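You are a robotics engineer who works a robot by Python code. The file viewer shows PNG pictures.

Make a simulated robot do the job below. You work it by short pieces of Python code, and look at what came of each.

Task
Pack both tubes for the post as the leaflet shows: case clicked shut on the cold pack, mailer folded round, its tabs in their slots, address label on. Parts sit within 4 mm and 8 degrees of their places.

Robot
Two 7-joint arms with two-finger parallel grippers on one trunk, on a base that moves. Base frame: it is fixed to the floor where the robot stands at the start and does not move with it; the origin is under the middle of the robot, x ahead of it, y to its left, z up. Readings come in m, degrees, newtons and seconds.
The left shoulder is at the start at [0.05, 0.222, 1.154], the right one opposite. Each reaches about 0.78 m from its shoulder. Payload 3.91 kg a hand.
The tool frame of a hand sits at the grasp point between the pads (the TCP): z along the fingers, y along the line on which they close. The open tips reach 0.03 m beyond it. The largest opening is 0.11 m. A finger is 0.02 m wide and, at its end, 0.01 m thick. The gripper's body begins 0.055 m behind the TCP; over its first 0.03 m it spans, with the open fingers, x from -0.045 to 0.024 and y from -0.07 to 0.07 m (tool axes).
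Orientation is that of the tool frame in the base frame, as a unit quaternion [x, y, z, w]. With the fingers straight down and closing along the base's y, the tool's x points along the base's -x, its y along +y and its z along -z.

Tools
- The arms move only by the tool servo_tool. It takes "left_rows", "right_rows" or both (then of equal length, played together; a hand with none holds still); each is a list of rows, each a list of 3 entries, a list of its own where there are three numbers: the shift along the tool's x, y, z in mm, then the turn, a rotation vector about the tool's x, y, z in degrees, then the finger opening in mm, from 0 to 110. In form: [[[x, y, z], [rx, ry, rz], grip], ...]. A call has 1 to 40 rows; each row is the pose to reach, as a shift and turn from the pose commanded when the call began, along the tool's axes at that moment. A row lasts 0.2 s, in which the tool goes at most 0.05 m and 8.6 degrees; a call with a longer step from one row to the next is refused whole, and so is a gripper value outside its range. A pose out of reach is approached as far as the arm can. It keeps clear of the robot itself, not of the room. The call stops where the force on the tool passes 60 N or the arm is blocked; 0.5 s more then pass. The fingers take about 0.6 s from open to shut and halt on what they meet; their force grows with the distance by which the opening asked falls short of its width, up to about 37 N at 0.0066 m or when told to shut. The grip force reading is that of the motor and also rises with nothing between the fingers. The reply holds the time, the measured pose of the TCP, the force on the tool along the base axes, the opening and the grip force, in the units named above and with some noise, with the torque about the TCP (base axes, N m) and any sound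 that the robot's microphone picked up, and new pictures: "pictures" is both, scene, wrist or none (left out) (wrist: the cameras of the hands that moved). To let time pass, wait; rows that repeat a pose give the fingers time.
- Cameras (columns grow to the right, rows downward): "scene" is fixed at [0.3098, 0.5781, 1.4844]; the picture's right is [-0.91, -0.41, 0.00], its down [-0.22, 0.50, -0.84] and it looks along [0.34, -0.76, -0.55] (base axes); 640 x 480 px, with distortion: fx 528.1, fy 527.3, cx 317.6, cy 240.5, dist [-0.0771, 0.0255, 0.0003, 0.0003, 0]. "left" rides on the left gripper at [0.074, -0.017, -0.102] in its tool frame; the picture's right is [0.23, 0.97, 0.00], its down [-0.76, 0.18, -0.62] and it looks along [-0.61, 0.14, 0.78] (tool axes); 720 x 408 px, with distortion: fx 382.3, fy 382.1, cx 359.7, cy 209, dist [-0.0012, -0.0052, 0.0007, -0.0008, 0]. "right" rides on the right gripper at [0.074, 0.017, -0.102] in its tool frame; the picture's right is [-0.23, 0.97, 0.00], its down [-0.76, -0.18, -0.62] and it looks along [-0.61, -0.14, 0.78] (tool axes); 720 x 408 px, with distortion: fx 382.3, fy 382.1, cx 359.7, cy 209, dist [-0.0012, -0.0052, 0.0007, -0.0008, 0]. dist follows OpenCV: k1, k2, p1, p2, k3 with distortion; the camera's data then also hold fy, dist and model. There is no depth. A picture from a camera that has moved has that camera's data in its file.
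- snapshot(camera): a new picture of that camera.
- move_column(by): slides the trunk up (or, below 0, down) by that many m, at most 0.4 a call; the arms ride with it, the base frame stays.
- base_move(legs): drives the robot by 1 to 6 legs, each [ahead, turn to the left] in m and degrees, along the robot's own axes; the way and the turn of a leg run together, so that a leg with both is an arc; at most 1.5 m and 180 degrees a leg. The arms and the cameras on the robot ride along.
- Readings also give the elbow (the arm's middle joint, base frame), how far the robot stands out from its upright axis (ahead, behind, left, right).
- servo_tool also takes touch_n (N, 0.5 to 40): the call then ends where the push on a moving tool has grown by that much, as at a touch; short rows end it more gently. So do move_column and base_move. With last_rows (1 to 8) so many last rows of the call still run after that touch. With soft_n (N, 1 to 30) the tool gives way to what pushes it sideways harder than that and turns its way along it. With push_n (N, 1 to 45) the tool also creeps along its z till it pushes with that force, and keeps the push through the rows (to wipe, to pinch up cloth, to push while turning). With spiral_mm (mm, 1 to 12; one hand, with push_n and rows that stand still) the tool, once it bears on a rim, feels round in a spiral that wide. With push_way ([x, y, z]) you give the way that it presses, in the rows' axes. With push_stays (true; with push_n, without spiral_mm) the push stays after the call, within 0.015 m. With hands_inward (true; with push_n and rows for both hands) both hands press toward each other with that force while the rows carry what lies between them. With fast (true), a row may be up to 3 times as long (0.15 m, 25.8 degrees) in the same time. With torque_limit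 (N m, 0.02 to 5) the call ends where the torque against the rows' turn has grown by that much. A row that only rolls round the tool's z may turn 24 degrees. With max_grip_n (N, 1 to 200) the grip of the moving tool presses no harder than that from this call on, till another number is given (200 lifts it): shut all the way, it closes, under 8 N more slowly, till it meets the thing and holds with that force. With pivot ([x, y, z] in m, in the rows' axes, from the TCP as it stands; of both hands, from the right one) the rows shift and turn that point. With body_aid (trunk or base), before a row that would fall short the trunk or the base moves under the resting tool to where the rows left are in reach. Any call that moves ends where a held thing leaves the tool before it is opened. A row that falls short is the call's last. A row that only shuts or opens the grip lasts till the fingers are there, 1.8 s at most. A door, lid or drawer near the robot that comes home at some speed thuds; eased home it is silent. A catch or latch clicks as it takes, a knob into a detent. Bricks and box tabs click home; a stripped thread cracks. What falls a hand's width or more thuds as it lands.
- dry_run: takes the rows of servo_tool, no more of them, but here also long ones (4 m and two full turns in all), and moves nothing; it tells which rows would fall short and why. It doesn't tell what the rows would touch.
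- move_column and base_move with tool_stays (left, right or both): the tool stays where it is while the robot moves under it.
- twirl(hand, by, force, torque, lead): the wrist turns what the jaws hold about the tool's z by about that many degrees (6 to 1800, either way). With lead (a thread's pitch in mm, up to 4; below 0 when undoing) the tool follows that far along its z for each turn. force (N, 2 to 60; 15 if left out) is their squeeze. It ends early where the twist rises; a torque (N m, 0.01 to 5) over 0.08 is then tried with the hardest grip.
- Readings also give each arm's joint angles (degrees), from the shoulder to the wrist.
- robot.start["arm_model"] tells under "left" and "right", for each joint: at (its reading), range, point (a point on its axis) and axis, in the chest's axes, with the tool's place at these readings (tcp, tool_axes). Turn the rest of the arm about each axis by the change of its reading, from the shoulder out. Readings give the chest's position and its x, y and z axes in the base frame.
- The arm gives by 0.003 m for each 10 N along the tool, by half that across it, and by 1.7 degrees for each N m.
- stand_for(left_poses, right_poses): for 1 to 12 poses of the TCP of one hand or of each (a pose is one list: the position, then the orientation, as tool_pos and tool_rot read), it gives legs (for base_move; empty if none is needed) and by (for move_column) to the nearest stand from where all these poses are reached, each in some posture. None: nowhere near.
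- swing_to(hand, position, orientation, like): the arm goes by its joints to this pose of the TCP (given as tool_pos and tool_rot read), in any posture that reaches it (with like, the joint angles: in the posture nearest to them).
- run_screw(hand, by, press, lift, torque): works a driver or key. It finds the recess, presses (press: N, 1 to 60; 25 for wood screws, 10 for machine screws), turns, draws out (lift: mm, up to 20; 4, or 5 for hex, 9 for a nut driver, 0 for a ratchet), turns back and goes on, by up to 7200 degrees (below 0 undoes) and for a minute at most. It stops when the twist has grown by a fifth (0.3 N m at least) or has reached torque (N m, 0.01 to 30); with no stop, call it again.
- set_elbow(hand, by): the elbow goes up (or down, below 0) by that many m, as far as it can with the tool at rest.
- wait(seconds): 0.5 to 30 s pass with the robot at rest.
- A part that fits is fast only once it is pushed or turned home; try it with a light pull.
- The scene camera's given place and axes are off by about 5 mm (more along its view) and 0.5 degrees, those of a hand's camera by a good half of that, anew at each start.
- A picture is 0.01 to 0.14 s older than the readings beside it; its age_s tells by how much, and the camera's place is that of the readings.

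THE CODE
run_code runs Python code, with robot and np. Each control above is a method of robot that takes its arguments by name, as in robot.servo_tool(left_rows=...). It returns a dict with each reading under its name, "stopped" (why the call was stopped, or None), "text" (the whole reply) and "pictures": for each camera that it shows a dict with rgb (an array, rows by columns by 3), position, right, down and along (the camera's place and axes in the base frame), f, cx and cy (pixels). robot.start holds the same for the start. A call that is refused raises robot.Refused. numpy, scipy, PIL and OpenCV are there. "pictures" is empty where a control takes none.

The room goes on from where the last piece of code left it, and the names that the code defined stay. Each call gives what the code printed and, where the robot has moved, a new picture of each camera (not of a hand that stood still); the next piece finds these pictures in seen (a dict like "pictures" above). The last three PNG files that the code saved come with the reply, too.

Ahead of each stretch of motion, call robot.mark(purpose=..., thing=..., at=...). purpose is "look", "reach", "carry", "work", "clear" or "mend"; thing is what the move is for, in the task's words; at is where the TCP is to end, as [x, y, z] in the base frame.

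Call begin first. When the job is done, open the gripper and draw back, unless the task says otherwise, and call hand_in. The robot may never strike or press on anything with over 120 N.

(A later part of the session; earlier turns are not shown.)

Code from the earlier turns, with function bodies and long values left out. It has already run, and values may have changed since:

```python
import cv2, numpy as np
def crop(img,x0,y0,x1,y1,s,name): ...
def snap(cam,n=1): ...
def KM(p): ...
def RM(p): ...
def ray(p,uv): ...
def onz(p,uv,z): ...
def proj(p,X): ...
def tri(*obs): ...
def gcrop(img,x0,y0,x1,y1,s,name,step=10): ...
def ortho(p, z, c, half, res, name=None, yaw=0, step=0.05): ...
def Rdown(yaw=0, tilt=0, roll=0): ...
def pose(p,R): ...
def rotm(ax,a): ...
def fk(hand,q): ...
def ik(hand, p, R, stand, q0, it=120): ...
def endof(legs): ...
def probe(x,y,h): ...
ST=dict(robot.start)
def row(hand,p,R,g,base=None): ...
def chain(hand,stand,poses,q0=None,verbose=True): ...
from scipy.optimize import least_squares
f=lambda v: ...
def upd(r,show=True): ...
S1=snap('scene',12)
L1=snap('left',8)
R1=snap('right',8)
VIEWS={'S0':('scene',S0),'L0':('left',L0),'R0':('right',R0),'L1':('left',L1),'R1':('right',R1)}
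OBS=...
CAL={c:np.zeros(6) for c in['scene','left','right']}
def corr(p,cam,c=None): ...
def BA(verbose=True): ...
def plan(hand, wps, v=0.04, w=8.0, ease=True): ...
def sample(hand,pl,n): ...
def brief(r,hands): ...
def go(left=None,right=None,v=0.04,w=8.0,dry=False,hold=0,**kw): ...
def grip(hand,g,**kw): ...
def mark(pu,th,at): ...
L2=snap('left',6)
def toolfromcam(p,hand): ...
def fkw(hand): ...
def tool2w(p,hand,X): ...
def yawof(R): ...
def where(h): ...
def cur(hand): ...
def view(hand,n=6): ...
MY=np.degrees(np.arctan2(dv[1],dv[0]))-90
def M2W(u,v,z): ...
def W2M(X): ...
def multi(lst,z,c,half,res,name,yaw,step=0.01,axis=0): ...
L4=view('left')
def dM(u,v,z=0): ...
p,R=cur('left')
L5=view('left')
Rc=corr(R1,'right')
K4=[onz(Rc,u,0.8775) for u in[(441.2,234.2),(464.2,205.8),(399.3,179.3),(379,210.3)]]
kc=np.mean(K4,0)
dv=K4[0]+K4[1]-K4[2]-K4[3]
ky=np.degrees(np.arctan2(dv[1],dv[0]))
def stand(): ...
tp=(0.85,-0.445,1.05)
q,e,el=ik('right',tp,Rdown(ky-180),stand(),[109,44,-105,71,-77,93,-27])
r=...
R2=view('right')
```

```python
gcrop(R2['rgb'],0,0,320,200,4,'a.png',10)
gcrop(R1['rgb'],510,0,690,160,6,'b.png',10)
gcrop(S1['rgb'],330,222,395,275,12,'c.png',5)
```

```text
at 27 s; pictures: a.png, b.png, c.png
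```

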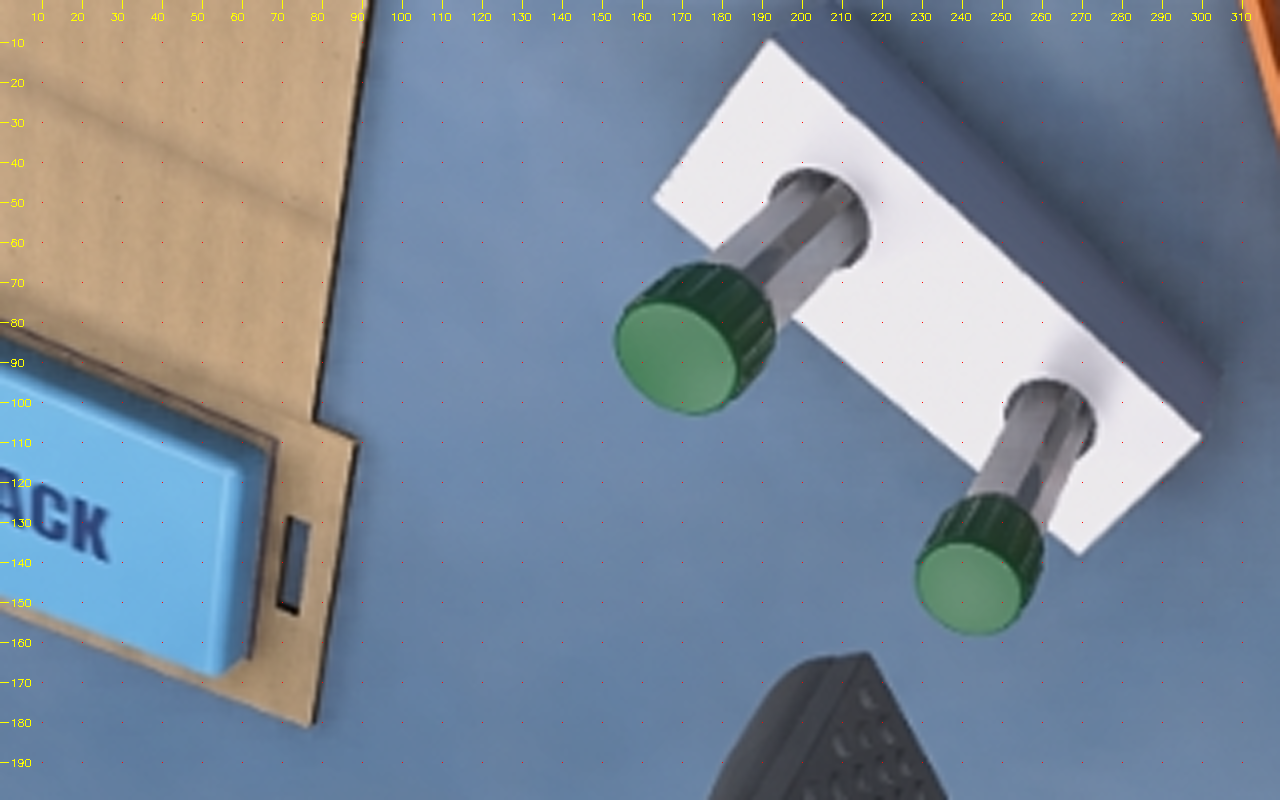

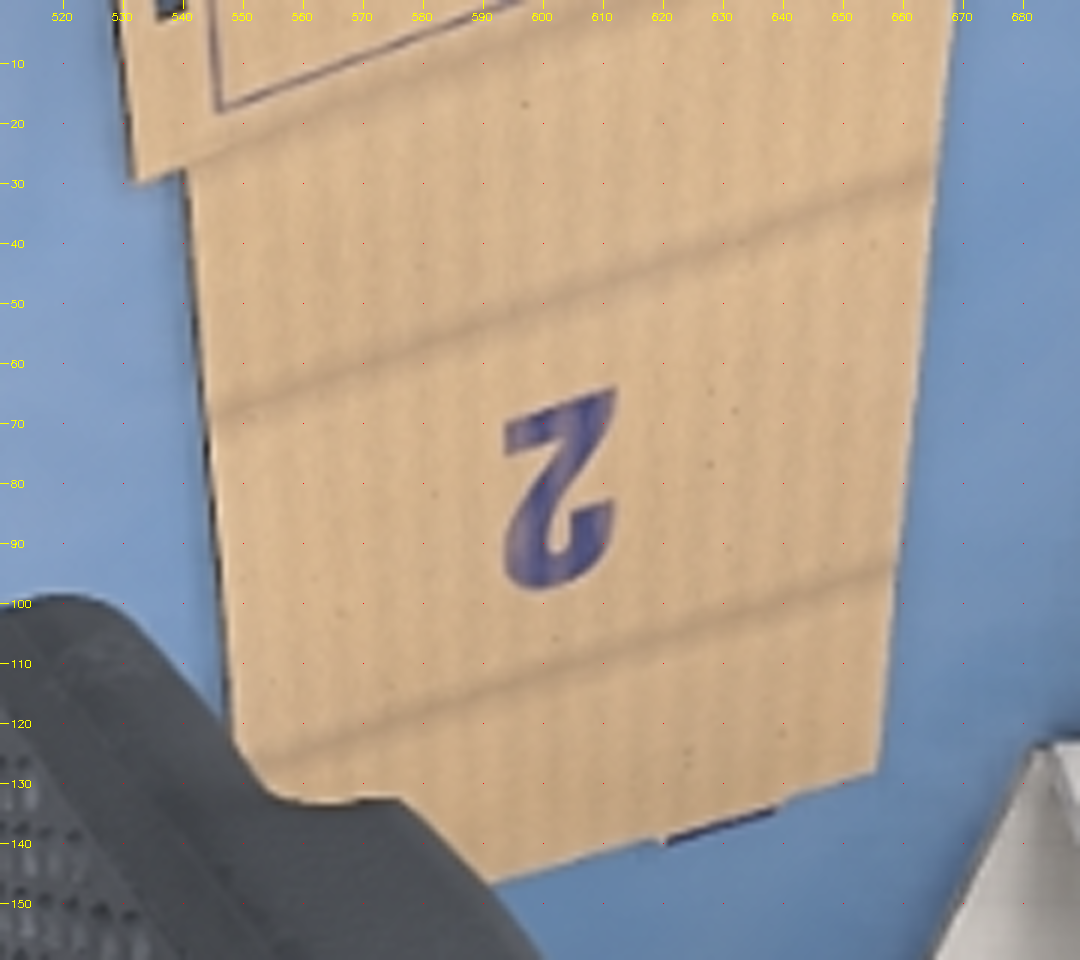

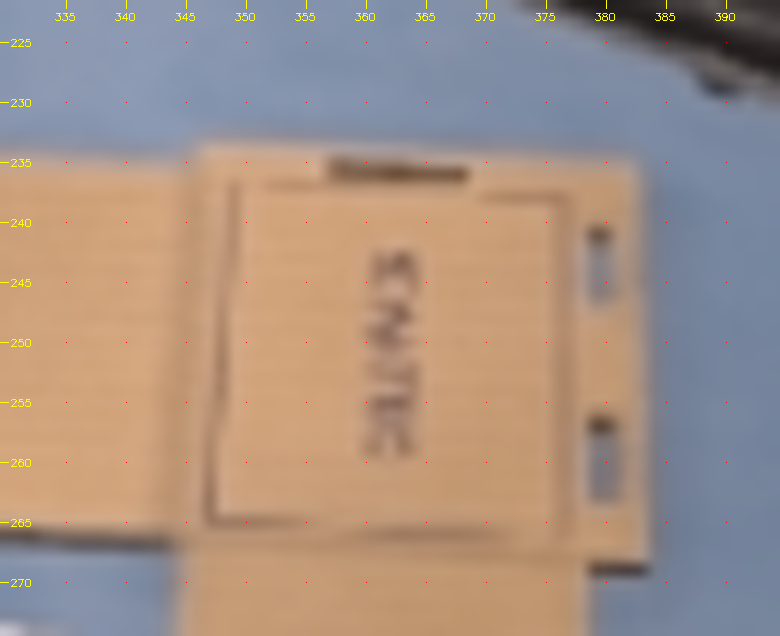

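```python
VIEWS['R2']=('right',R2);VIEWS['L5']=('left',L5);VIEWS['L4']=('left',L4)
def add(v,**k):
    for n,uv in k.items(): OBS.setdefault(n,{})[v]=uv
add('R2',rk1=(192,8.8),rk2=(162.6,49.3),rk3=(269.7,138),rk4=(300,108.5),capA=(168.7,88.8),capB=(241.7,146.4),k4=(411.7,95.6),k3=(341,111.3),rfr=(68.3,109.8),rnr=(61.8,164),bfr=(88.2,109.8),bnr=(77.3,181),holeA=(204.5,54.3),holeB=(262.2,104.8))
add('R1',rk2=(500.3,139.2),rk4=(420.6,171.2),k3=(399.3,179.3),rfr=(546,17.8),bfr=(532,30.3),f2l=(655.6,128),holeA=(482.4,154.3),holeB=(439.7,157))
add('L1',f2l=(279.7,63.2))
add('L5',f2r=(112.3,60.6),f2l=(123.3,175.3),bfr=(293.2,42.8),bnr=(368,37.8),rfl=(333.5,138.3),rnl=(393.2,129.5))
add('S0',bnr=(382.6,234.6),bfr=(346,233.2))
add('R0',bnr=(399.8,225.8))
add('L4',rnr=(467,14.5))
PT=BA()
K4=[PT[k] for k in['k1','k2','k3','k4']]
kc=np.mean(K4,0);dv=K4[0]+K4[1]-K4[2]-K4[3];ky=np.degrees(np.arctan2(dv[1],dv[0]));print(kc,ky,np.linalg.norm(dv)/2,np.linalg.norm(K4[3]-K4[2]))
MC=np.mean([PT[k] for k in['rnl','rfl','rnr','rfr']],0);dv=PT['f1n']+PT['f1f']-PT['rnr']-PT['rfr'];MY=np.degrees(np.arctan2(dv[1],dv[0]))-90;print(MC,MY)
```

```text
scene [-1.5 -0.9 -2.6] [0.03 0.19 0.28]
left [-1.5  3.6 -3.3] [-0.02  0.13 -0.1 ]
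right [ 2.4 -0.1 -2.7] [ 0.18  0.03 -0.13]
f1n [ 0.4834 -0.0585  0.8636] [0.1 0.1 0.1]
f1f [ 0.5434 -0.0381  0.8634] [0.1 0.  0.1]
rnl [ 0.551  -0.2506  0.8632] [0.2 0.4 0.3 0.3]
rfl [ 0.607  -0.2315  0.8634] [0.3 0.3 0.3 0.1]
rnr [ 0.5843 -0.35    0.8633] [0.5 0.1 0.  0.1]
rfr [ 0.6407 -0.331   0.8633] [0.4 0.4 0.1 0.3]
labnr [ 0.5786 -0.1014  0.9355] [0.3 0.2]
labnl [ 0.5703 -0.0576  0.9358] [0.1 0.2 0.4]
labfl [ 0.6494 -0.043   0.9359] [0.1 0. ]
cfr [0.7111 0.0899 0.871 ] [0.2 0.2]
cnr [0.6574 0.0734 0.8713] [0.2 0.3 0.7 0.2]
cnl [0.6276 0.1714 0.8715] [0.3 0.3 0.2 0.2]
cfl [0.6818 0.1881 0.8714] [0.1 0.3 0.4 0.3]
f2r [ 0.8011 -0.2826  0.8634] [0.1 0.4 0.3]
k1 [ 0.9053 -0.4109  0.8805] [0.1 0. ]
k2 [ 0.8564 -0.3861  0.8809] [0.1 0.1]
k4 [ 0.86   -0.4957  0.8812] [0.1 0.1 0.1]
rk1 [ 0.7915 -0.3573  0.8913] [0.2 0.2 0.1]
rk3 [ 0.7596 -0.4479  0.8915] [0.2 0.1 0.1]
capA [ 0.7746 -0.3788  0.9527] [0.2 0.1 0. ]
capB [ 0.7763 -0.4267  0.9527] [0.2 0.2 0.1]
lidnr [ 0.9367 -0.3672  0.8702] [0.2 0.1]
rk2 [ 0.7563 -0.3588  0.8915] [0.5 2.7]
rk4 [ 0.7946 -0.4466  0.8916] [0.1 0.2]
k3 [ 0.8122 -0.4706  0.8814] [0.1 0.1]
bfr [ 0.652  -0.3416  0.8625] [0.2 0.2 0.2 0.1]
bnr [ 0.5757 -0.3674  0.863 ] [0.2 0.4 0.3 0.3]
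holeA [ 0.7745 -0.3786  0.8919] [0.  0.1]
holeB [ 0.7762 -0.4266  0.892 ] [0.1 0.2]
f2l [ 0.7639 -0.1729  0.8628] [0.2 0.1 0.1]
[ 0.8585 -0.4408  0.881 ] 62.13039107208737 0.09576591286095681 0.05392673689865301
[ 0.5957 -0.2908  0.8633] 18.733069641661658
at 27 s; pictures: none, as the robot has not moved
```

```python
del OBS['rk2']['R1']
def fingerfit(p,h,o,A,B):
    pc=corr(p,h)
    out=[]
    for a,b in zip(A,B):
        f=lambda v:(proj(pc,tool2w(p,h,[[v[0],v[1]-o/2,v[2]],[v[0],v[1]+o/2,v[2]]]))-[a,b]).ravel()
        s=least_squares(f,[0,0,0.03]);out.append(((s.x*1000).round(1),s.fun.round(1)))
    print(h,o,out)
def ff():
    fingerfit(L1,'left',0.1101,[(218.2,89.5),(218,135.5)],[(499.5,151.5),(480,188)])
    fingerfit(L2,'left',0.0797,[(259.5,98.3)],[(465.3,143.8)])
    fingerfit(R1,'right',0.1103,[(216.8,162.3),(236.7,199.3)],[(500.2,102.8),(500.3,150.5)])
ff()
```

```text
left 0.1101 [(array([10.6, -0.8, 27.7]), array([-0. ,  0.2,  0.1, -0.2])), (array([-8.2, -0.8, 27.8]), array([ 0. , -0.2, -0. ,  0.2]))]
left 0.0797 [(array([11.3, -1. , 26.1]), array([-0. ,  0.2,  0.1, -0.2]))]
right 0.1103 [(array([10.2,  1.2, 27.1]), array([-0. , -0.1,  0. ,  0.1])), (array([-9.3,  1.1, 27.1]), array([ 0.2,  1. , -0.2, -0.9]))]
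at 27 s; pictures: none, as the robot has not moved
```

```python
FOBS=[('left',L1,0.1101,1,-1,(218.2,89.5)),('left',L1,0.1101,-1,-1,(218,135.5)),('left',L1,0.1101,1,1,(499.5,151.5)),('left',L1,0.1101,-1,1,(480,188)),
('right',R1,0.1103,1,-1,(216.8,162.3)),('right',R1,0.1103,-1,-1,(236.7,199.3)),('right',R1,0.1103,1,1,(500.2,102.8)),('right',R1,0.1103,-1,1,(500.3,149))]
def BA(verbose=True,only=None):
    global TIP
    names=[n for n in OBS if len(OBS[n])>1];cams=list(CAL);vs=list(VIEWS)
    X0=[tri(*[(VIEWS[v][1],uv) for v,uv in OBS[n].items()])[0] for n in names]
    ob=[(i,vs.index(v),cams.index(VIEWS[v][0]),cv2.undistortPoints(np.array([[uv]],float),KM(VIEWS[v][1]),np.array(VIEWS[v][1]['dist'],float))[0,0]) for i,n in enumerate(names) for v,uv in OBS[n].items()]
    I=np.array([o[0] for o in ob]);V=np.array([o[1] for o in ob]);C=np.array([o[2] for o in ob]);U=np.array([o[3] for o in ob])
    Rs=np.array([RM(VIEWS[v][1]) for v in vs]);Ps=np.array([VIEWS[v][1]['position'] for v in vs]);F=np.array([VIEWS[v][1]['f'] for v in vs])
    fo=[]
    for h,p,o,sx,sy,uv in FOBS:
        t,R=toolfromcam(p,h);fo.append((cams.index(h),RM(p)@R.as_matrix(),RM(p)@(t-p['position']),sx,sy*o/2,cv2.undistortPoints(np.array([[uv]],float),KM(p),np.array(p['dist'],float))[0,0]))
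    nv=len(vs)
    def res(x):
        c=x[:18].reshape(3,6);g=x[18:21];dv=x[21:21+6*nv].reshape(-1,6);X=x[21+6*nv:].reshape(-1,3)
        Y=np.einsum('nij,nj->ni',Rs[V],X[I]-Ps[V]-dv[V,:3])-c[C,:3]
        Y=Y-np.cross(c[C,3:]+dv[V,3:],Y)
        e=(Y[:,:2]/Y[:,2:]-U)*F[V][:,None]/0.4
        pr=(c/np.array([[.005,.005,.008,.009,.009,.009],[.003]*3+[.005]*3,[.003]*3+[.005]*3])).ravel()
        ex=[]
        for ci,A,b,sx,y,u in fo:
            Z=A@np.array([g[0]+sx*(0.0095+g[1]),y,0.03+g[2]])+b-c[ci,:3];Z=Z-np.cross(c[ci,3:],Z);ex+=list((Z[:2]/Z[2]-u)*382/1.0)
        return np.r_[e.ravel(),pr,(dv/([0.0006]*3+[0.0012]*3)).ravel(),g/[0.0008,0.001,0.0015],ex]
    s=least_squares(res,np.r_[np.zeros(21+6*nv),np.ravel(X0)],loss='soft_l1',f_scale=2,x_scale=0.001)
    for i,c in enumerate(cams): CAL[c]=s.x[6*i:6*i+6]
    TIP=0.03+s.x[20]
    X=s.x[21+6*nv:].reshape(-1,3);e=s.fun[:2*len(ob)].reshape(-1,2)*0.4
    if verbose:
        print('finger',s.x[18:21]*1000)
        for c in cams: print(c,(CAL[c][:3]*1000).round(1),np.degrees(CAL[c][3:]).round(2))
        for i,n in enumerate(names):
            if only is None or n in only: print(n,X[i],np.abs(e[I==i]).max(1).round(1))
    return dict(zip(names,X))
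PT=BA(only=['capA','capB','holeA','holeB','cnl','lidnr'])
K4=[PT[k] for k in['k1','k2','k3','k4']]
kc=np.mean(K4,0);dv=K4[0]+K4[1]-K4[2]-K4[3];ky=np.degrees(np.arctan2(dv[1],dv[0]));print(kc,ky,np.linalg.norm(dv)/2,np.linalg.norm(K4[3]-K4[2]))
MC=np.mean([PT[k] for k in['rnl','rfl','rnr','rfr']],0);dv=PT['f1n']+PT['f1f']-PT['rnr']-PT['rfr'];MY=np.degrees(np.arctan2(dv[1],dv[0]))-90;print(MC,MY,TIP)
go(right=[([kc[0],kc[1],0.93],Rdown(ky-180),72)]);where('right')
R3=view('right')
multi([(R3,'right')],kc[2],kc,(0.04,0.065),0.0001,'a.png',ky-90,0.01)
```

```text
finger [ 0.898 -0.011 -1.284]
scene [-2.   0.9 -1.8] [0.1  0.22 0.23]
left [-0.6  3.4 -2.3] [ 0.05  0.03 -0.18]
right [ 0.8 -1.3 -1.8] [ 0.07  0.16 -0.14]
cnl [0.6273 0.1712 0.8705] [0.3 0.3 0.  0.1]
capA [ 0.7742 -0.3785  0.9523] [0.2 0.1 0.1]
capB [ 0.7758 -0.4263  0.9523] [0.1 0.1 0.1]
lidnr [ 0.936  -0.3666  0.8703] [0.1 0.1]
holeA [ 0.774  -0.3784  0.8917] [0.  0.1]
holeB [ 0.7757 -0.4263  0.8918] [0.  0.1]
[ 0.8579 -0.4403  0.881 ] 62.1015781344804 0.09569752146636601 0.05376342795422949
[ 0.5955 -0.291   0.8629] 18.71155116938958 0.02871600308321454
t 28.6 stopped: None
  right pos [0.8588, -0.4383, 0.9285] rot [0.856, 0.516, 0.0, 0.001] F [1.3, 0.3, 0.5] T [-0.01, 0.02, 0.0] open 0.0722 gf 0.0 q [95.0, 46.9, -106.0, 71.3, -82.7, 79.5, -28.2]
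  > right joints allow a turn about the tool's z of: [200.0, -140.0]
  cam-derived right [ 0.8591 -0.439   0.9289] yaw -117.8 z-axis [-0.0001 -0.0007 -1.    ]
at 29 s; pictures: scene, right, a.png
```

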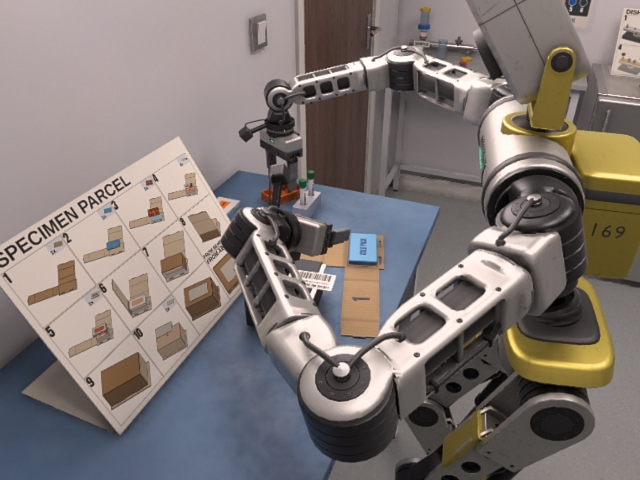

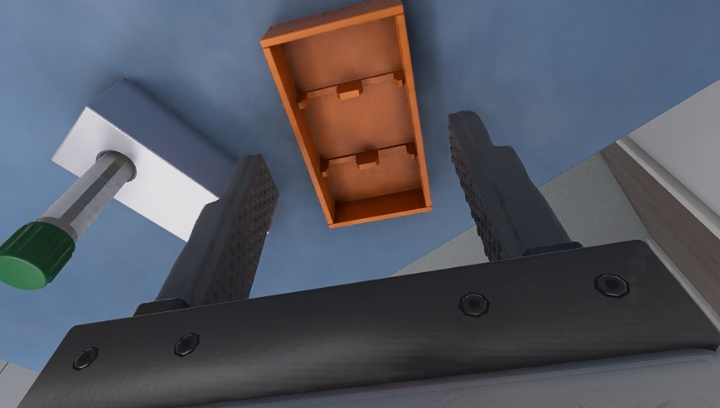

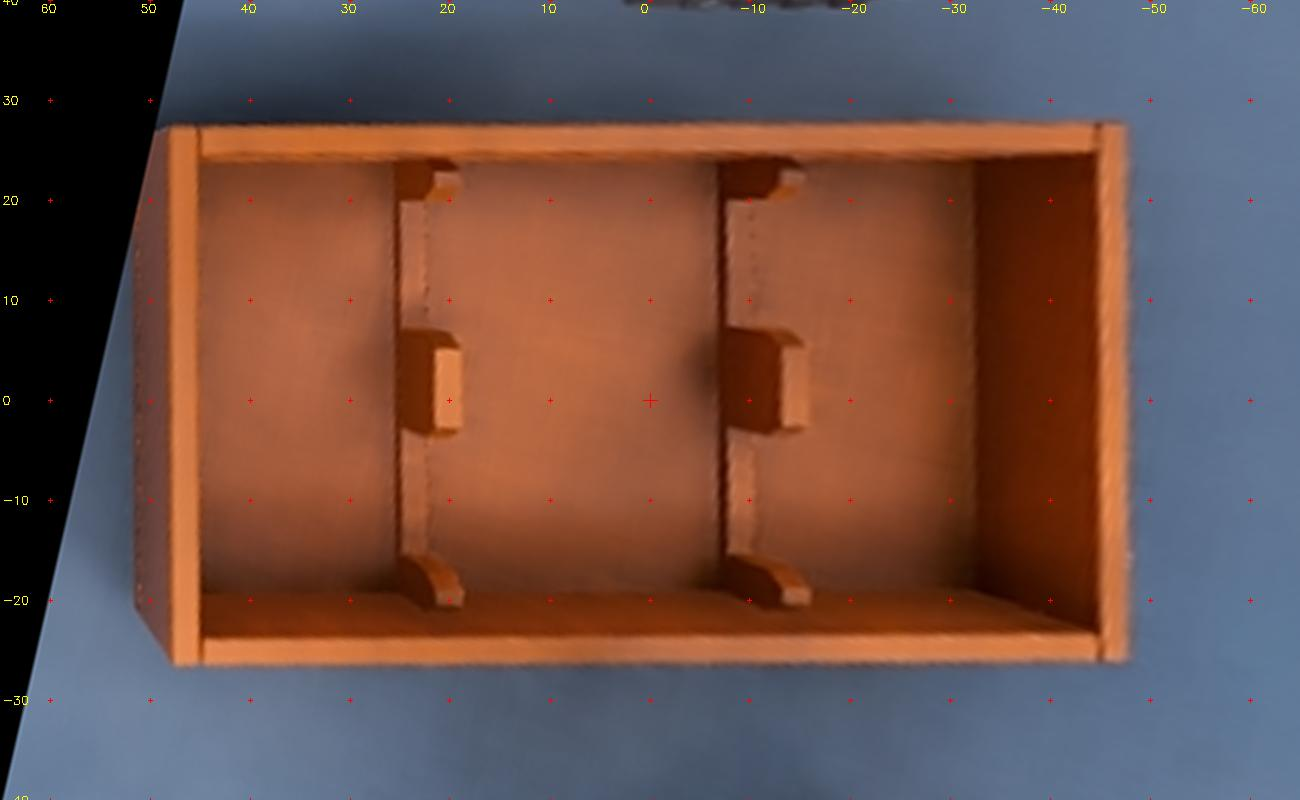

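```python
uk=np.array([np.cos(np.radians(ky-90)),np.sin(np.radians(ky-90)),0])
tg=kc+uk*0.0006;tg[2]=0.901
go(right=[(tg,Rdown(ky-180-0.2),68)],touch_n=3,v=0.005)
if ST['stopped'] is None:
    grip('right',35,max_grip_n=12)
where('right');casegrip=cur('right');R4=view('right')
multi([(R4,'right')],kc[2],casegrip[0],(0.04,0.065),0.0001,'a.png',yawof(casegrip[1])+90,0.01)
```

```text
t 30.4 stopped: None
  right pos [0.8567, -0.44, 0.9016] rot [0.859, 0.513, -0.001, 0.0] F [0.0, 1.1, 0.2] T [0.01, -0.03, 0.01] open 0.069 gf 0.1 q [91.9, 46.8, -106.4, 70.9, -83.7, 76.3, -27.8]
  > right joints allow a turn about the tool's z of: [200.0, -140.0]
t 32.0 stopped: None
  right pos [0.8567, -0.4402, 0.9015] rot [0.859, 0.513, -0.001, 0.0] F [-0.1, -0.2, -0.6] T [0.0, 0.01, -0.01] open 0.0535 gf 10.2 q [91.9, 46.8, -106.4, 70.9, -83.7, 76.3, -27.8]
  > left_mean force: [0.0, 0.08, 0.0]
  > right_mean force: [-0.02, 0.13, 0.15]
  > right joints allow a turn about the tool's z of: [200.0, -140.0]
  cam-derived right [ 0.8573 -0.4408  0.9012] yaw -118.3 z-axis [-0.0017 -0.0002 -1.    ]
at 32 s; pictures: scene, right, a.png
```

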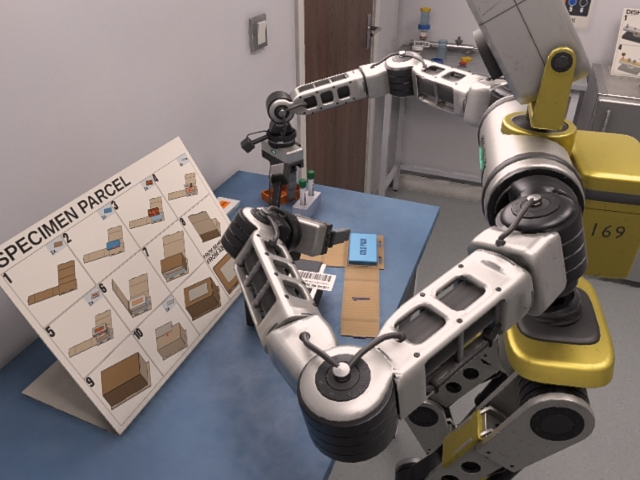

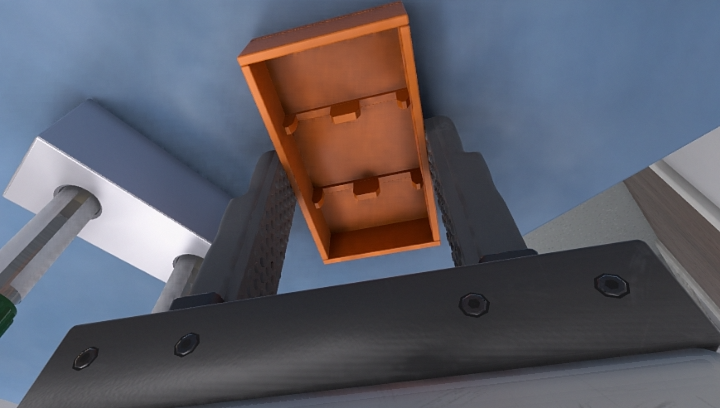

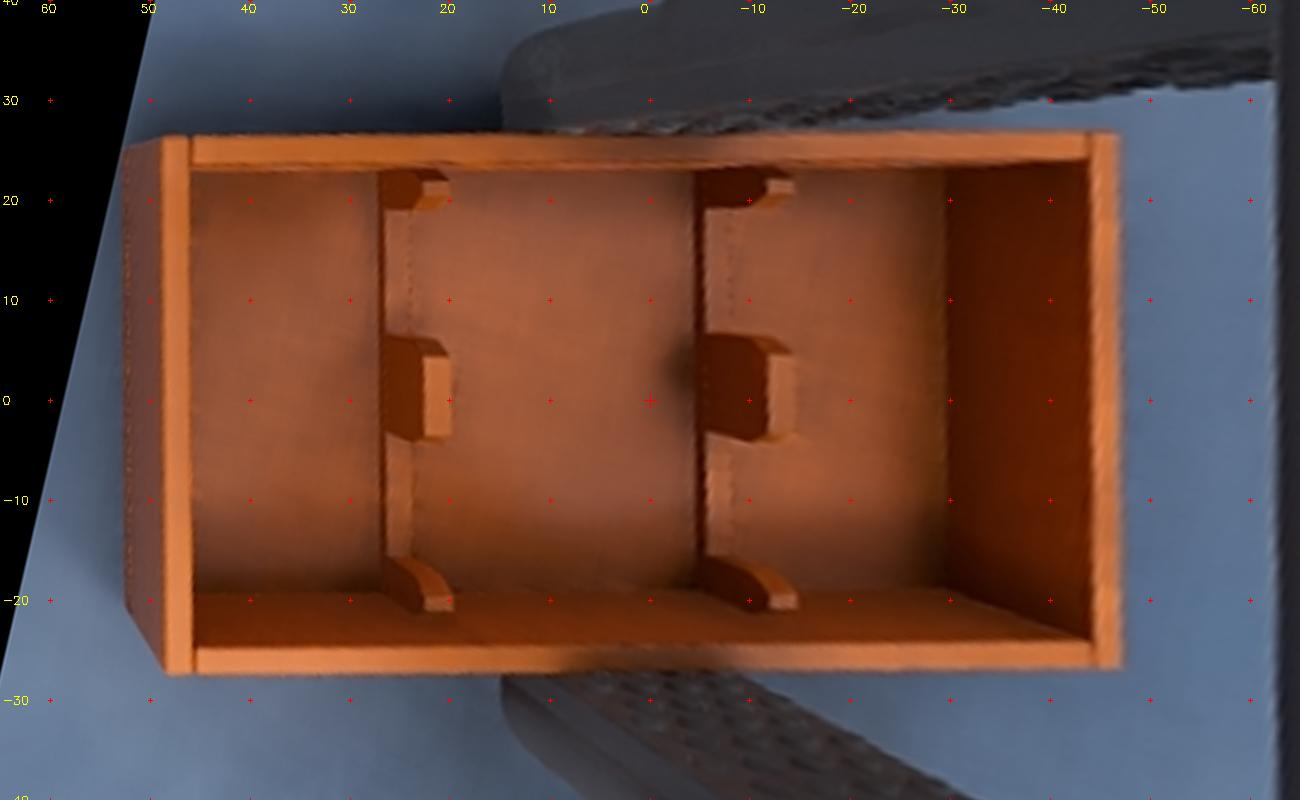

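```python
tg=M2W(0,-1.2,0.9147);mark('carry','case',tg)
p,R=cur('right');Rp=Rdown(MY-90-0.3)
go(right=[(p+[0.002,0,0.03],R,35),(p+[0,0.002,0.095],R,35),([0.825,-0.425,1.025],Rdown(-110),35),([0.68,-0.335,1.02],Rdown(-80),35),(M2W(15,-8,0.985),Rp,35),(M2W(0,-1.2,0.932),Rp,35)])
where('right');print(W2M(cur('right')[0]));R5=view('right');L6=view('left')
multi([(R5,'right')],0.8629,MC,(0.05,0.075),0.00013,'a.png',MY,0.01)
multi([(R5,'right')],kc[2]+cur('right')[0][2]-casegrip[0][2],MC,(0.04,0.075),0.00013,'b.png',MY,0.01)
multi([(L5,'left'),(R2,'right')],0.8733,MC,(0.04,0.075),0.00013,'c.png',MY,0.01)
```

```text
t 35.0 stopped: None
  right pos [0.5952, -0.2926, 0.9328] rot [0.582, 0.813, 0.001, 0.0] F [-0.6, -0.6, 0.0] T [0.01, -0.01, -0.01] open 0.0535 gf 10.3 q [99.8, 45.2, -108.1, 133.3, -92.6, 77.1, -10.8]
  > right joints allow a turn about the tool's z of: [180.0, -160.0]
  cam-derived right [ 0.5959 -0.2924  0.9332] yaw -71.2 z-axis [ 0.0004  0.0017 -1.    ]
[ -0.1  -1.4 933.2]
at 35 s; pictures: scene, right, a.png, b.png, c.png
```

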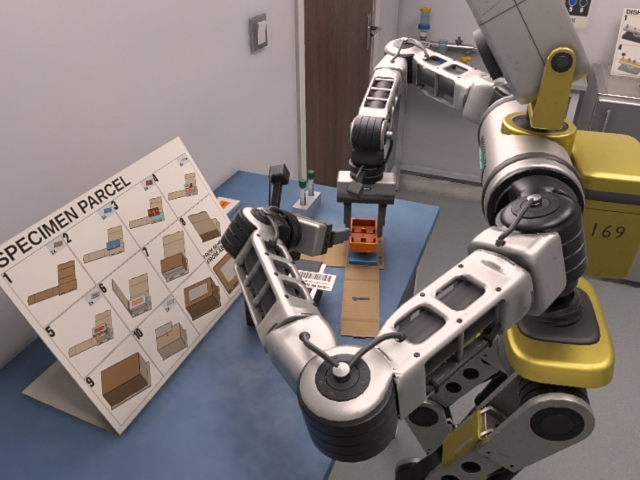

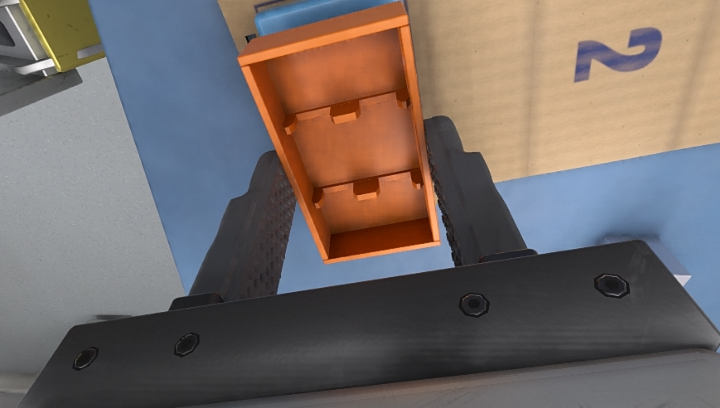

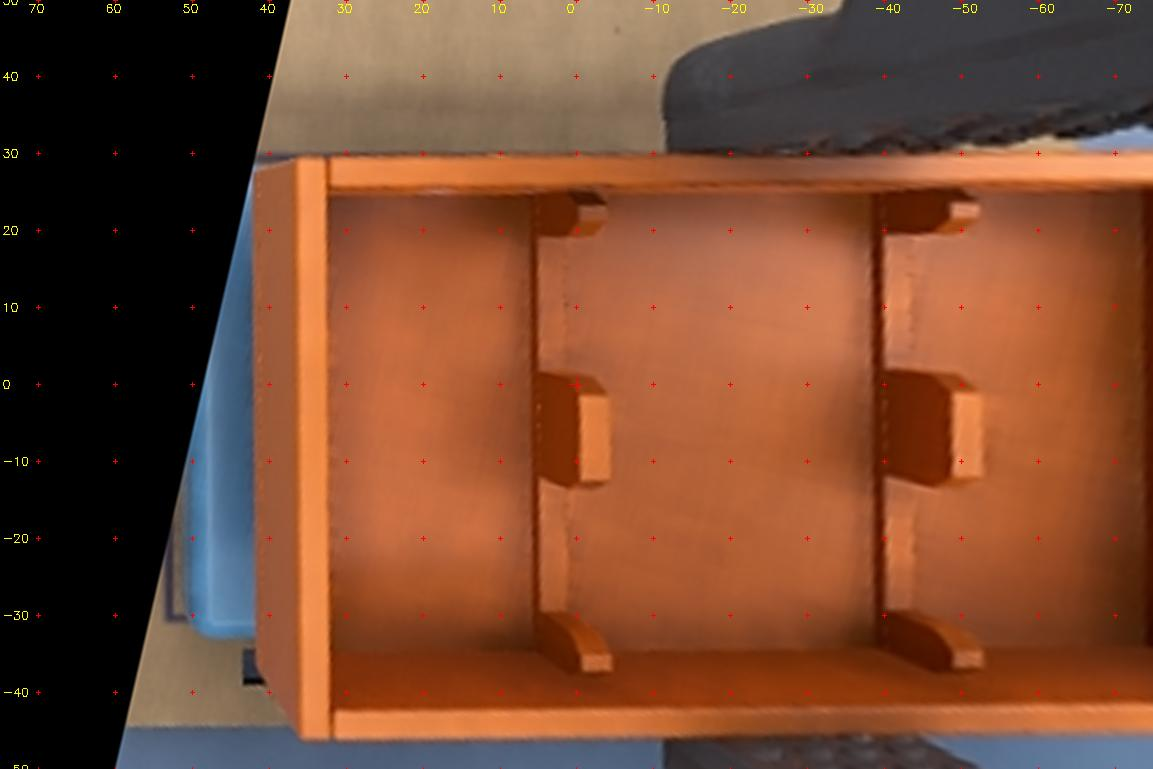

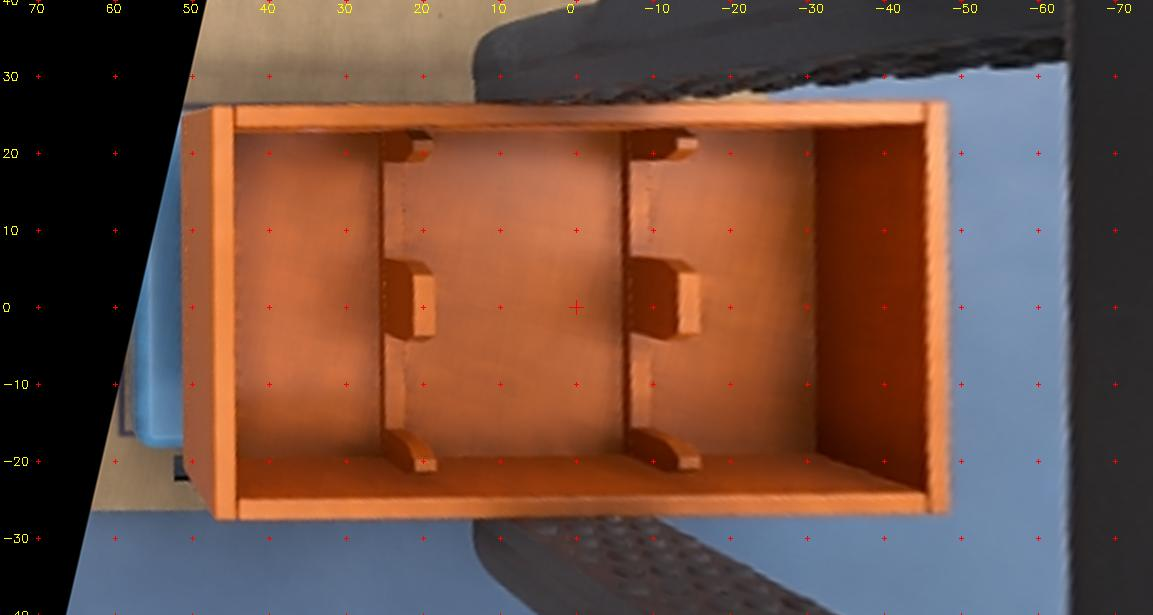

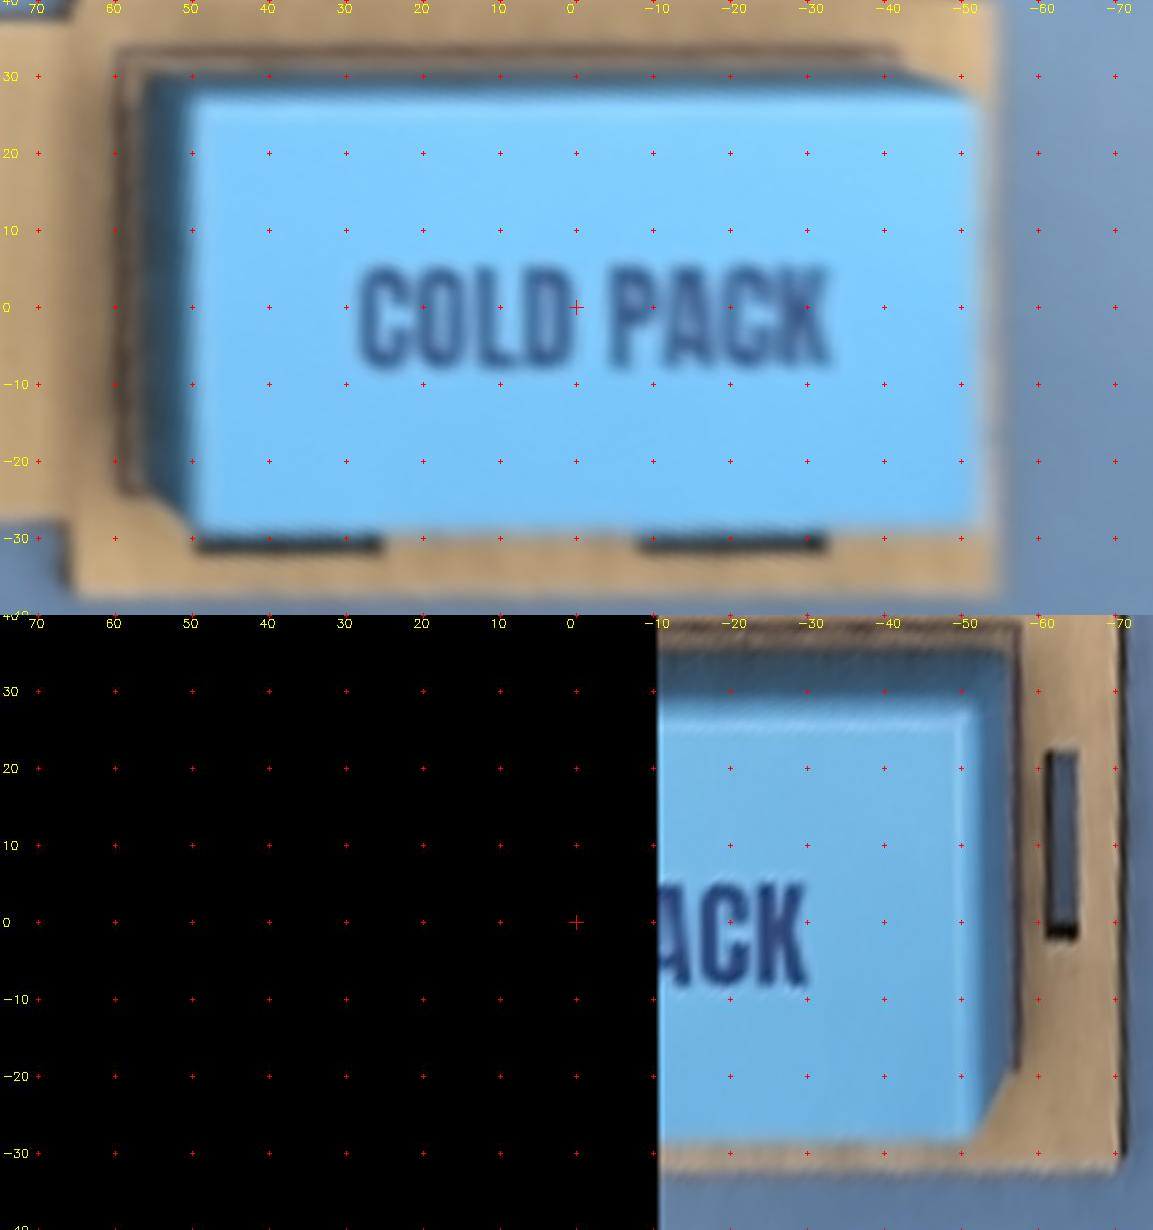

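```python
p,R=cur('right')
go(right=[(p+dM(-0.8,0.3,-22),Rdown(yawof(R)-0.5),35)],v=0.003,touch_n=2.5)
where('right');print(W2M(cur('right')[0]));R6=view('right');L6=view('left')
gcrop(L6['rgb'],260,0,440,160,6,'a.png',10)
```

```text
t 37.1 stopped: stopped in row 8 (right hand): the force on the tool changed by as much as was asked; the commanded pose now lies on the row's line, as far along as the tool got
  right pos [0.5938, -0.2927, 0.917] rot [0.585, 0.811, 0.001, 0.0] F [-0.1, 0.5, 0.4] T [-0.03, 0.04, -0.03] open 0.0535 gf 10.5 q [97.4, 44.9, -109.5, 133.0, -96.0, 75.9, -9.6]
  > right joints allow a turn about the tool's z of: [180.0, -160.0]
  > stopped in row 8 (right hand): the force on the tool changed by as much as was asked; the commanded pose now lies on the row's line, as far along as the tool got
  cam-derived right [ 0.595  -0.2931  0.9171] yaw -71.6 z-axis [ 0.0015  0.0016 -1.    ]
[ -1.2  -1.8 917.1]
at 37 s; pictures: scene, right, a.png
```

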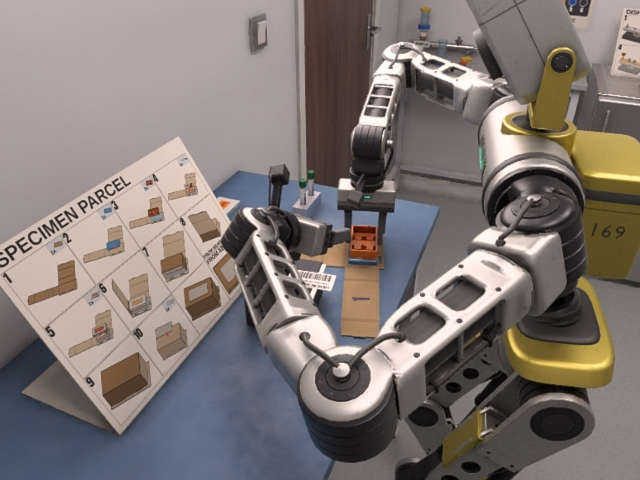

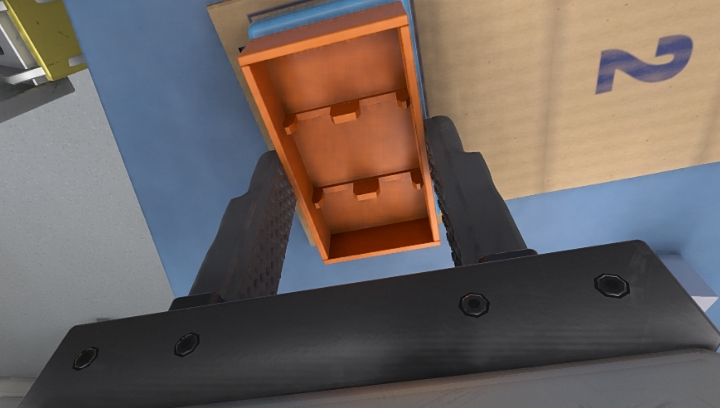

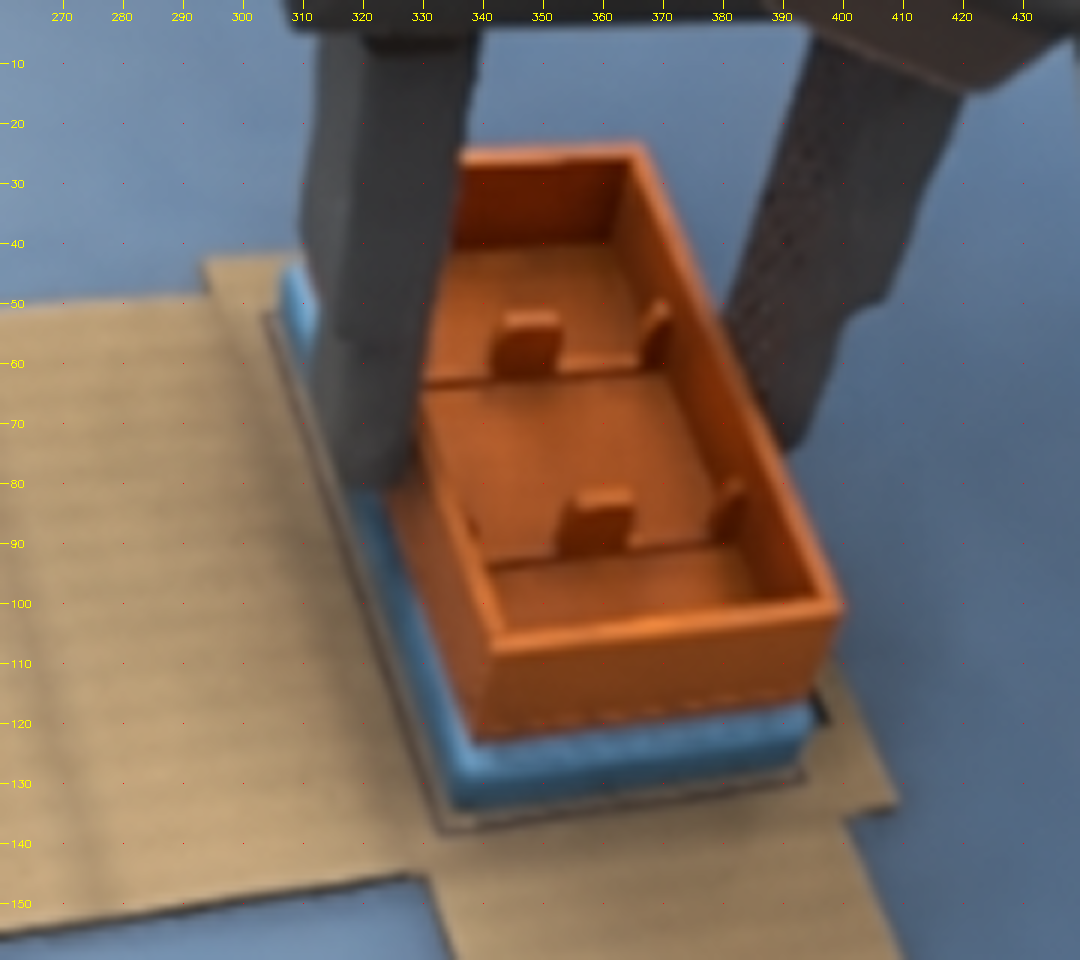

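```python
mark('clear','case',M2W(0,-2,0.96))
grip('right',66)
G=np.array([-0.0056,0,0.0237]);Rt=Rdown(-55,30)
capA=PT['capA'].copy();capB=PT['capB'].copy()
def tubepose(cap,dz=0): return cap+[0,0,-0.008+dz]-Rt.apply(G)
mark('reach','first tube',tubepose(capA))
p,R=cur('right')
go(right=[(p+[0,0,0.03],R,68),(p+[0.04,-0.015,0.07],Rdown(-68,6),55),(tubepose(capA,0.045)+[-0.02,0.015,0],Rt,36),(tubepose(capA,0.028),Rt,36)])
where('right');R7=view('right');L6=view('left');S2=view('scene')
print(proj(corr(R7,'right'),[capA,PT['holeA'],capB,PT['holeB'],capA-[0,0,0.016]]))
gcrop(R7['rgb'],230,0,510,260,4,'a.png',10)
```

```text
t 37.8 stopped: None
  right pos [0.5946, -0.2943, 0.9175] rot [0.585, 0.811, 0.001, 0.0] F [-0.2, 0.1, -0.4] T [-0.01, 0.0, 0.01] open 0.0663 gf 0.2 q [97.4, 45.1, -109.6, 133.1, -96.0, 75.9, -9.8]
  > left_mean force: [0.4, -0.39, 0.27]
  > right_mean force: [-0.3, -0.15, 0.36]
  > right joints allow a turn about the tool's z of: [180.0, -160.0]
t 39.8 stopped: None
  right pos [0.7653, -0.3666, 0.9888] rot [0.448, 0.855, -0.119, 0.232] F [0.5, -0.6, -0.1] T [0.01, -0.01, -0.01] open 0.0395 gf 0.0 q [109.0, 40.1, -114.1, 108.9, -102.5, 94.7, -47.5]
  > right joints allow a turn about the tool's z of: [220.0, -120.0]
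  cam-derived right [ 0.7651 -0.3664  0.989 ] yaw -55.2 z-axis [ 0.2906 -0.412  -0.8636]
[[355.304  132.6557]
 [340.2876  22.9744]
 [322.2112 184.2069]
 [313.5068  89.7552]
 [351.0201 100.7828]]
at 40 s; pictures: scene, right, a.png
```

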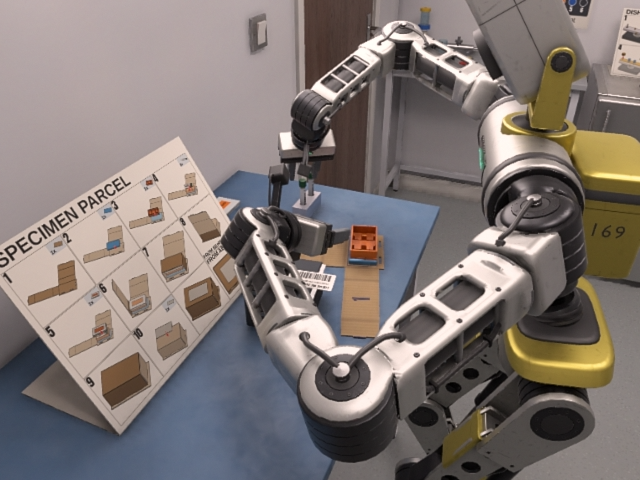

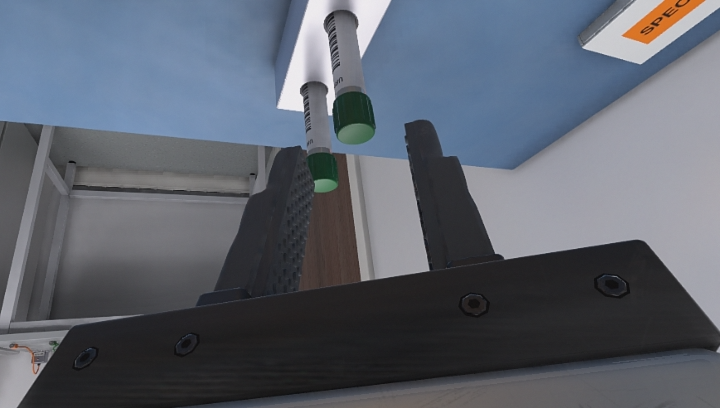

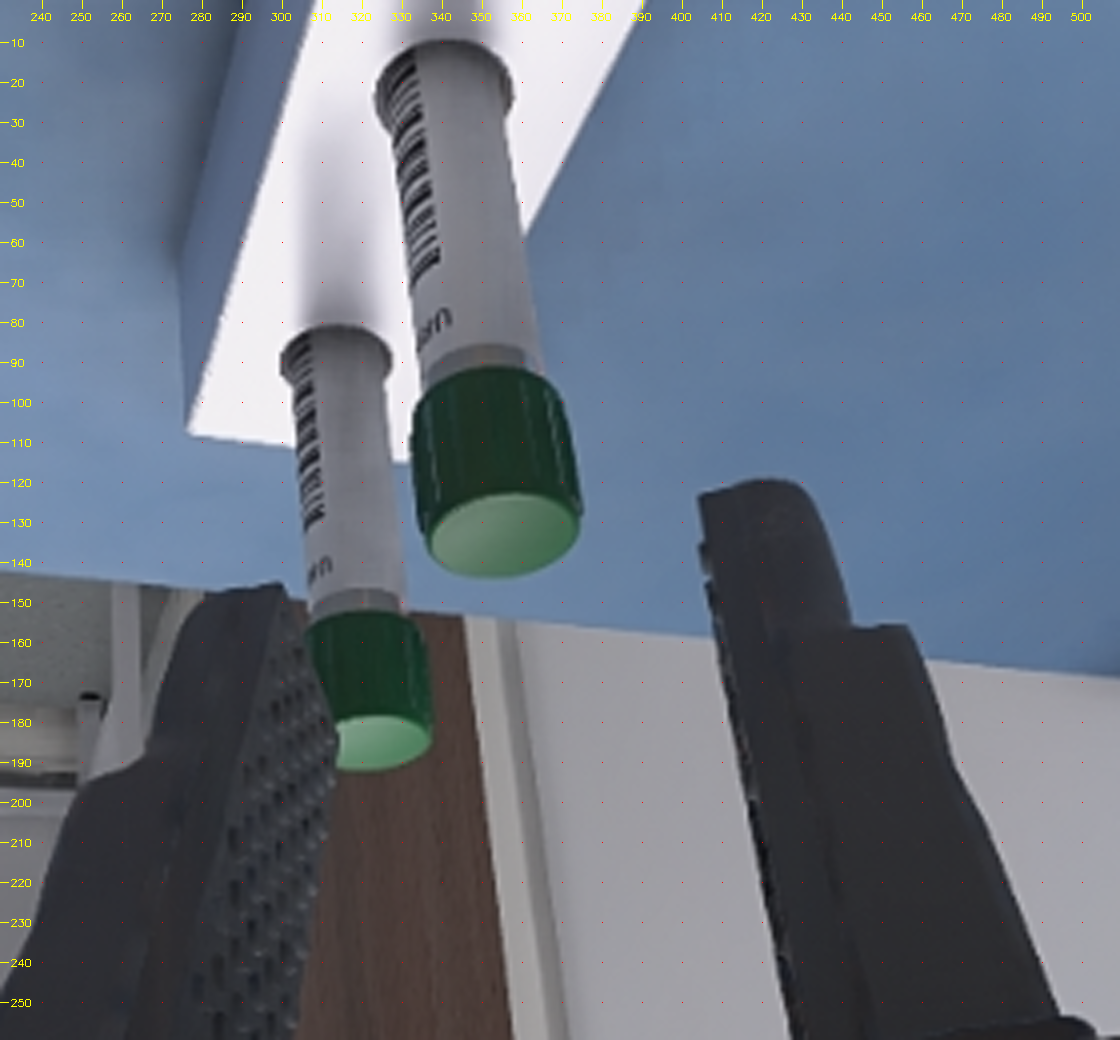

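```python
VIEWS['R7']=('right',R7);add('R7',capA=(355.6,133.2),holeA=(340.5,23),capB=(322.3,185.2),holeB=(313.6,90),rk3=(276.2,107.8))
go(right=[(tubepose(capA,0.0003),Rt,28)],v=0.012)
grip('right',5,max_grip_n=14);where('right');print(tubepose(capA))
tgripA=cur('right');R8=view('right')
if 0.013<ST['right_opening']<0.02:
    mark('carry','first tube',M2W(12,-50,0.92))
    p,R=cur('right')
    go(right=[(p+[0,0,0.045],R,5)],v=0.012);where('right')
    R9=view('right');S3=view('scene');L7=view('left')
    gcrop(R9['rgb'],260,0,480,220,5,'a.png',10)
    gcrop(S3['rgb'],270,140,340,225,10,'b.png',5)
```

```text
t 41.1 stopped: None
  right pos [0.7629, -0.3632, 0.9648] rot [0.445, 0.858, -0.119, 0.228] F [0.2, 0.3, 0.3] T [-0.02, -0.02, 0.02] open 0.0273 gf 0.0 q [106.2, 39.3, -115.1, 108.7, -104.4, 92.8, -46.0]
  > right joints allow a turn about the tool's z of: [220.0, -120.0]
t 42.6 stopped: None
  right pos [0.7629, -0.3632, 0.9647] rot [0.445, 0.858, -0.119, 0.228] F [-0.1, 0.5, -1.1] T [-0.01, -0.04, 0.01] open 0.0155 gf 10.7 q [106.2, 39.3, -115.1, 108.6, -104.4, 92.8, -46.0]
  > left_mean force: [0.22, -0.01, -0.07]
  > right_mean force: [0.02, 0.19, 0.12]
  > right joints allow a turn about the tool's z of: [220.0, -120.0]
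  cam-derived right [ 0.7634 -0.3632  0.9653] yaw -54.9 z-axis [ 0.285  -0.4074 -0.8677]
[ 0.7646 -0.3648  0.962 ]
t 44.1 stopped: None
  right pos [0.7618, -0.3647, 1.0076] rot [0.447, 0.857, -0.118, 0.228] F [-0.1, -0.3, -0.1] T [0.0, 0.05, -0.03] open 0.0155 gf 11.1 q [110.7, 40.5, -112.0, 109.2, -100.1, 97.0, -48.6]
  > right joints allow a turn about the tool's z of: [220.0, -120.0]
  cam-derived right [ 0.762  -0.3647  1.008 ] yaw -55.1 z-axis [ 0.285  -0.4065 -0.868 ]
at 44 s; pictures: scene, right, a.png, b.png
```

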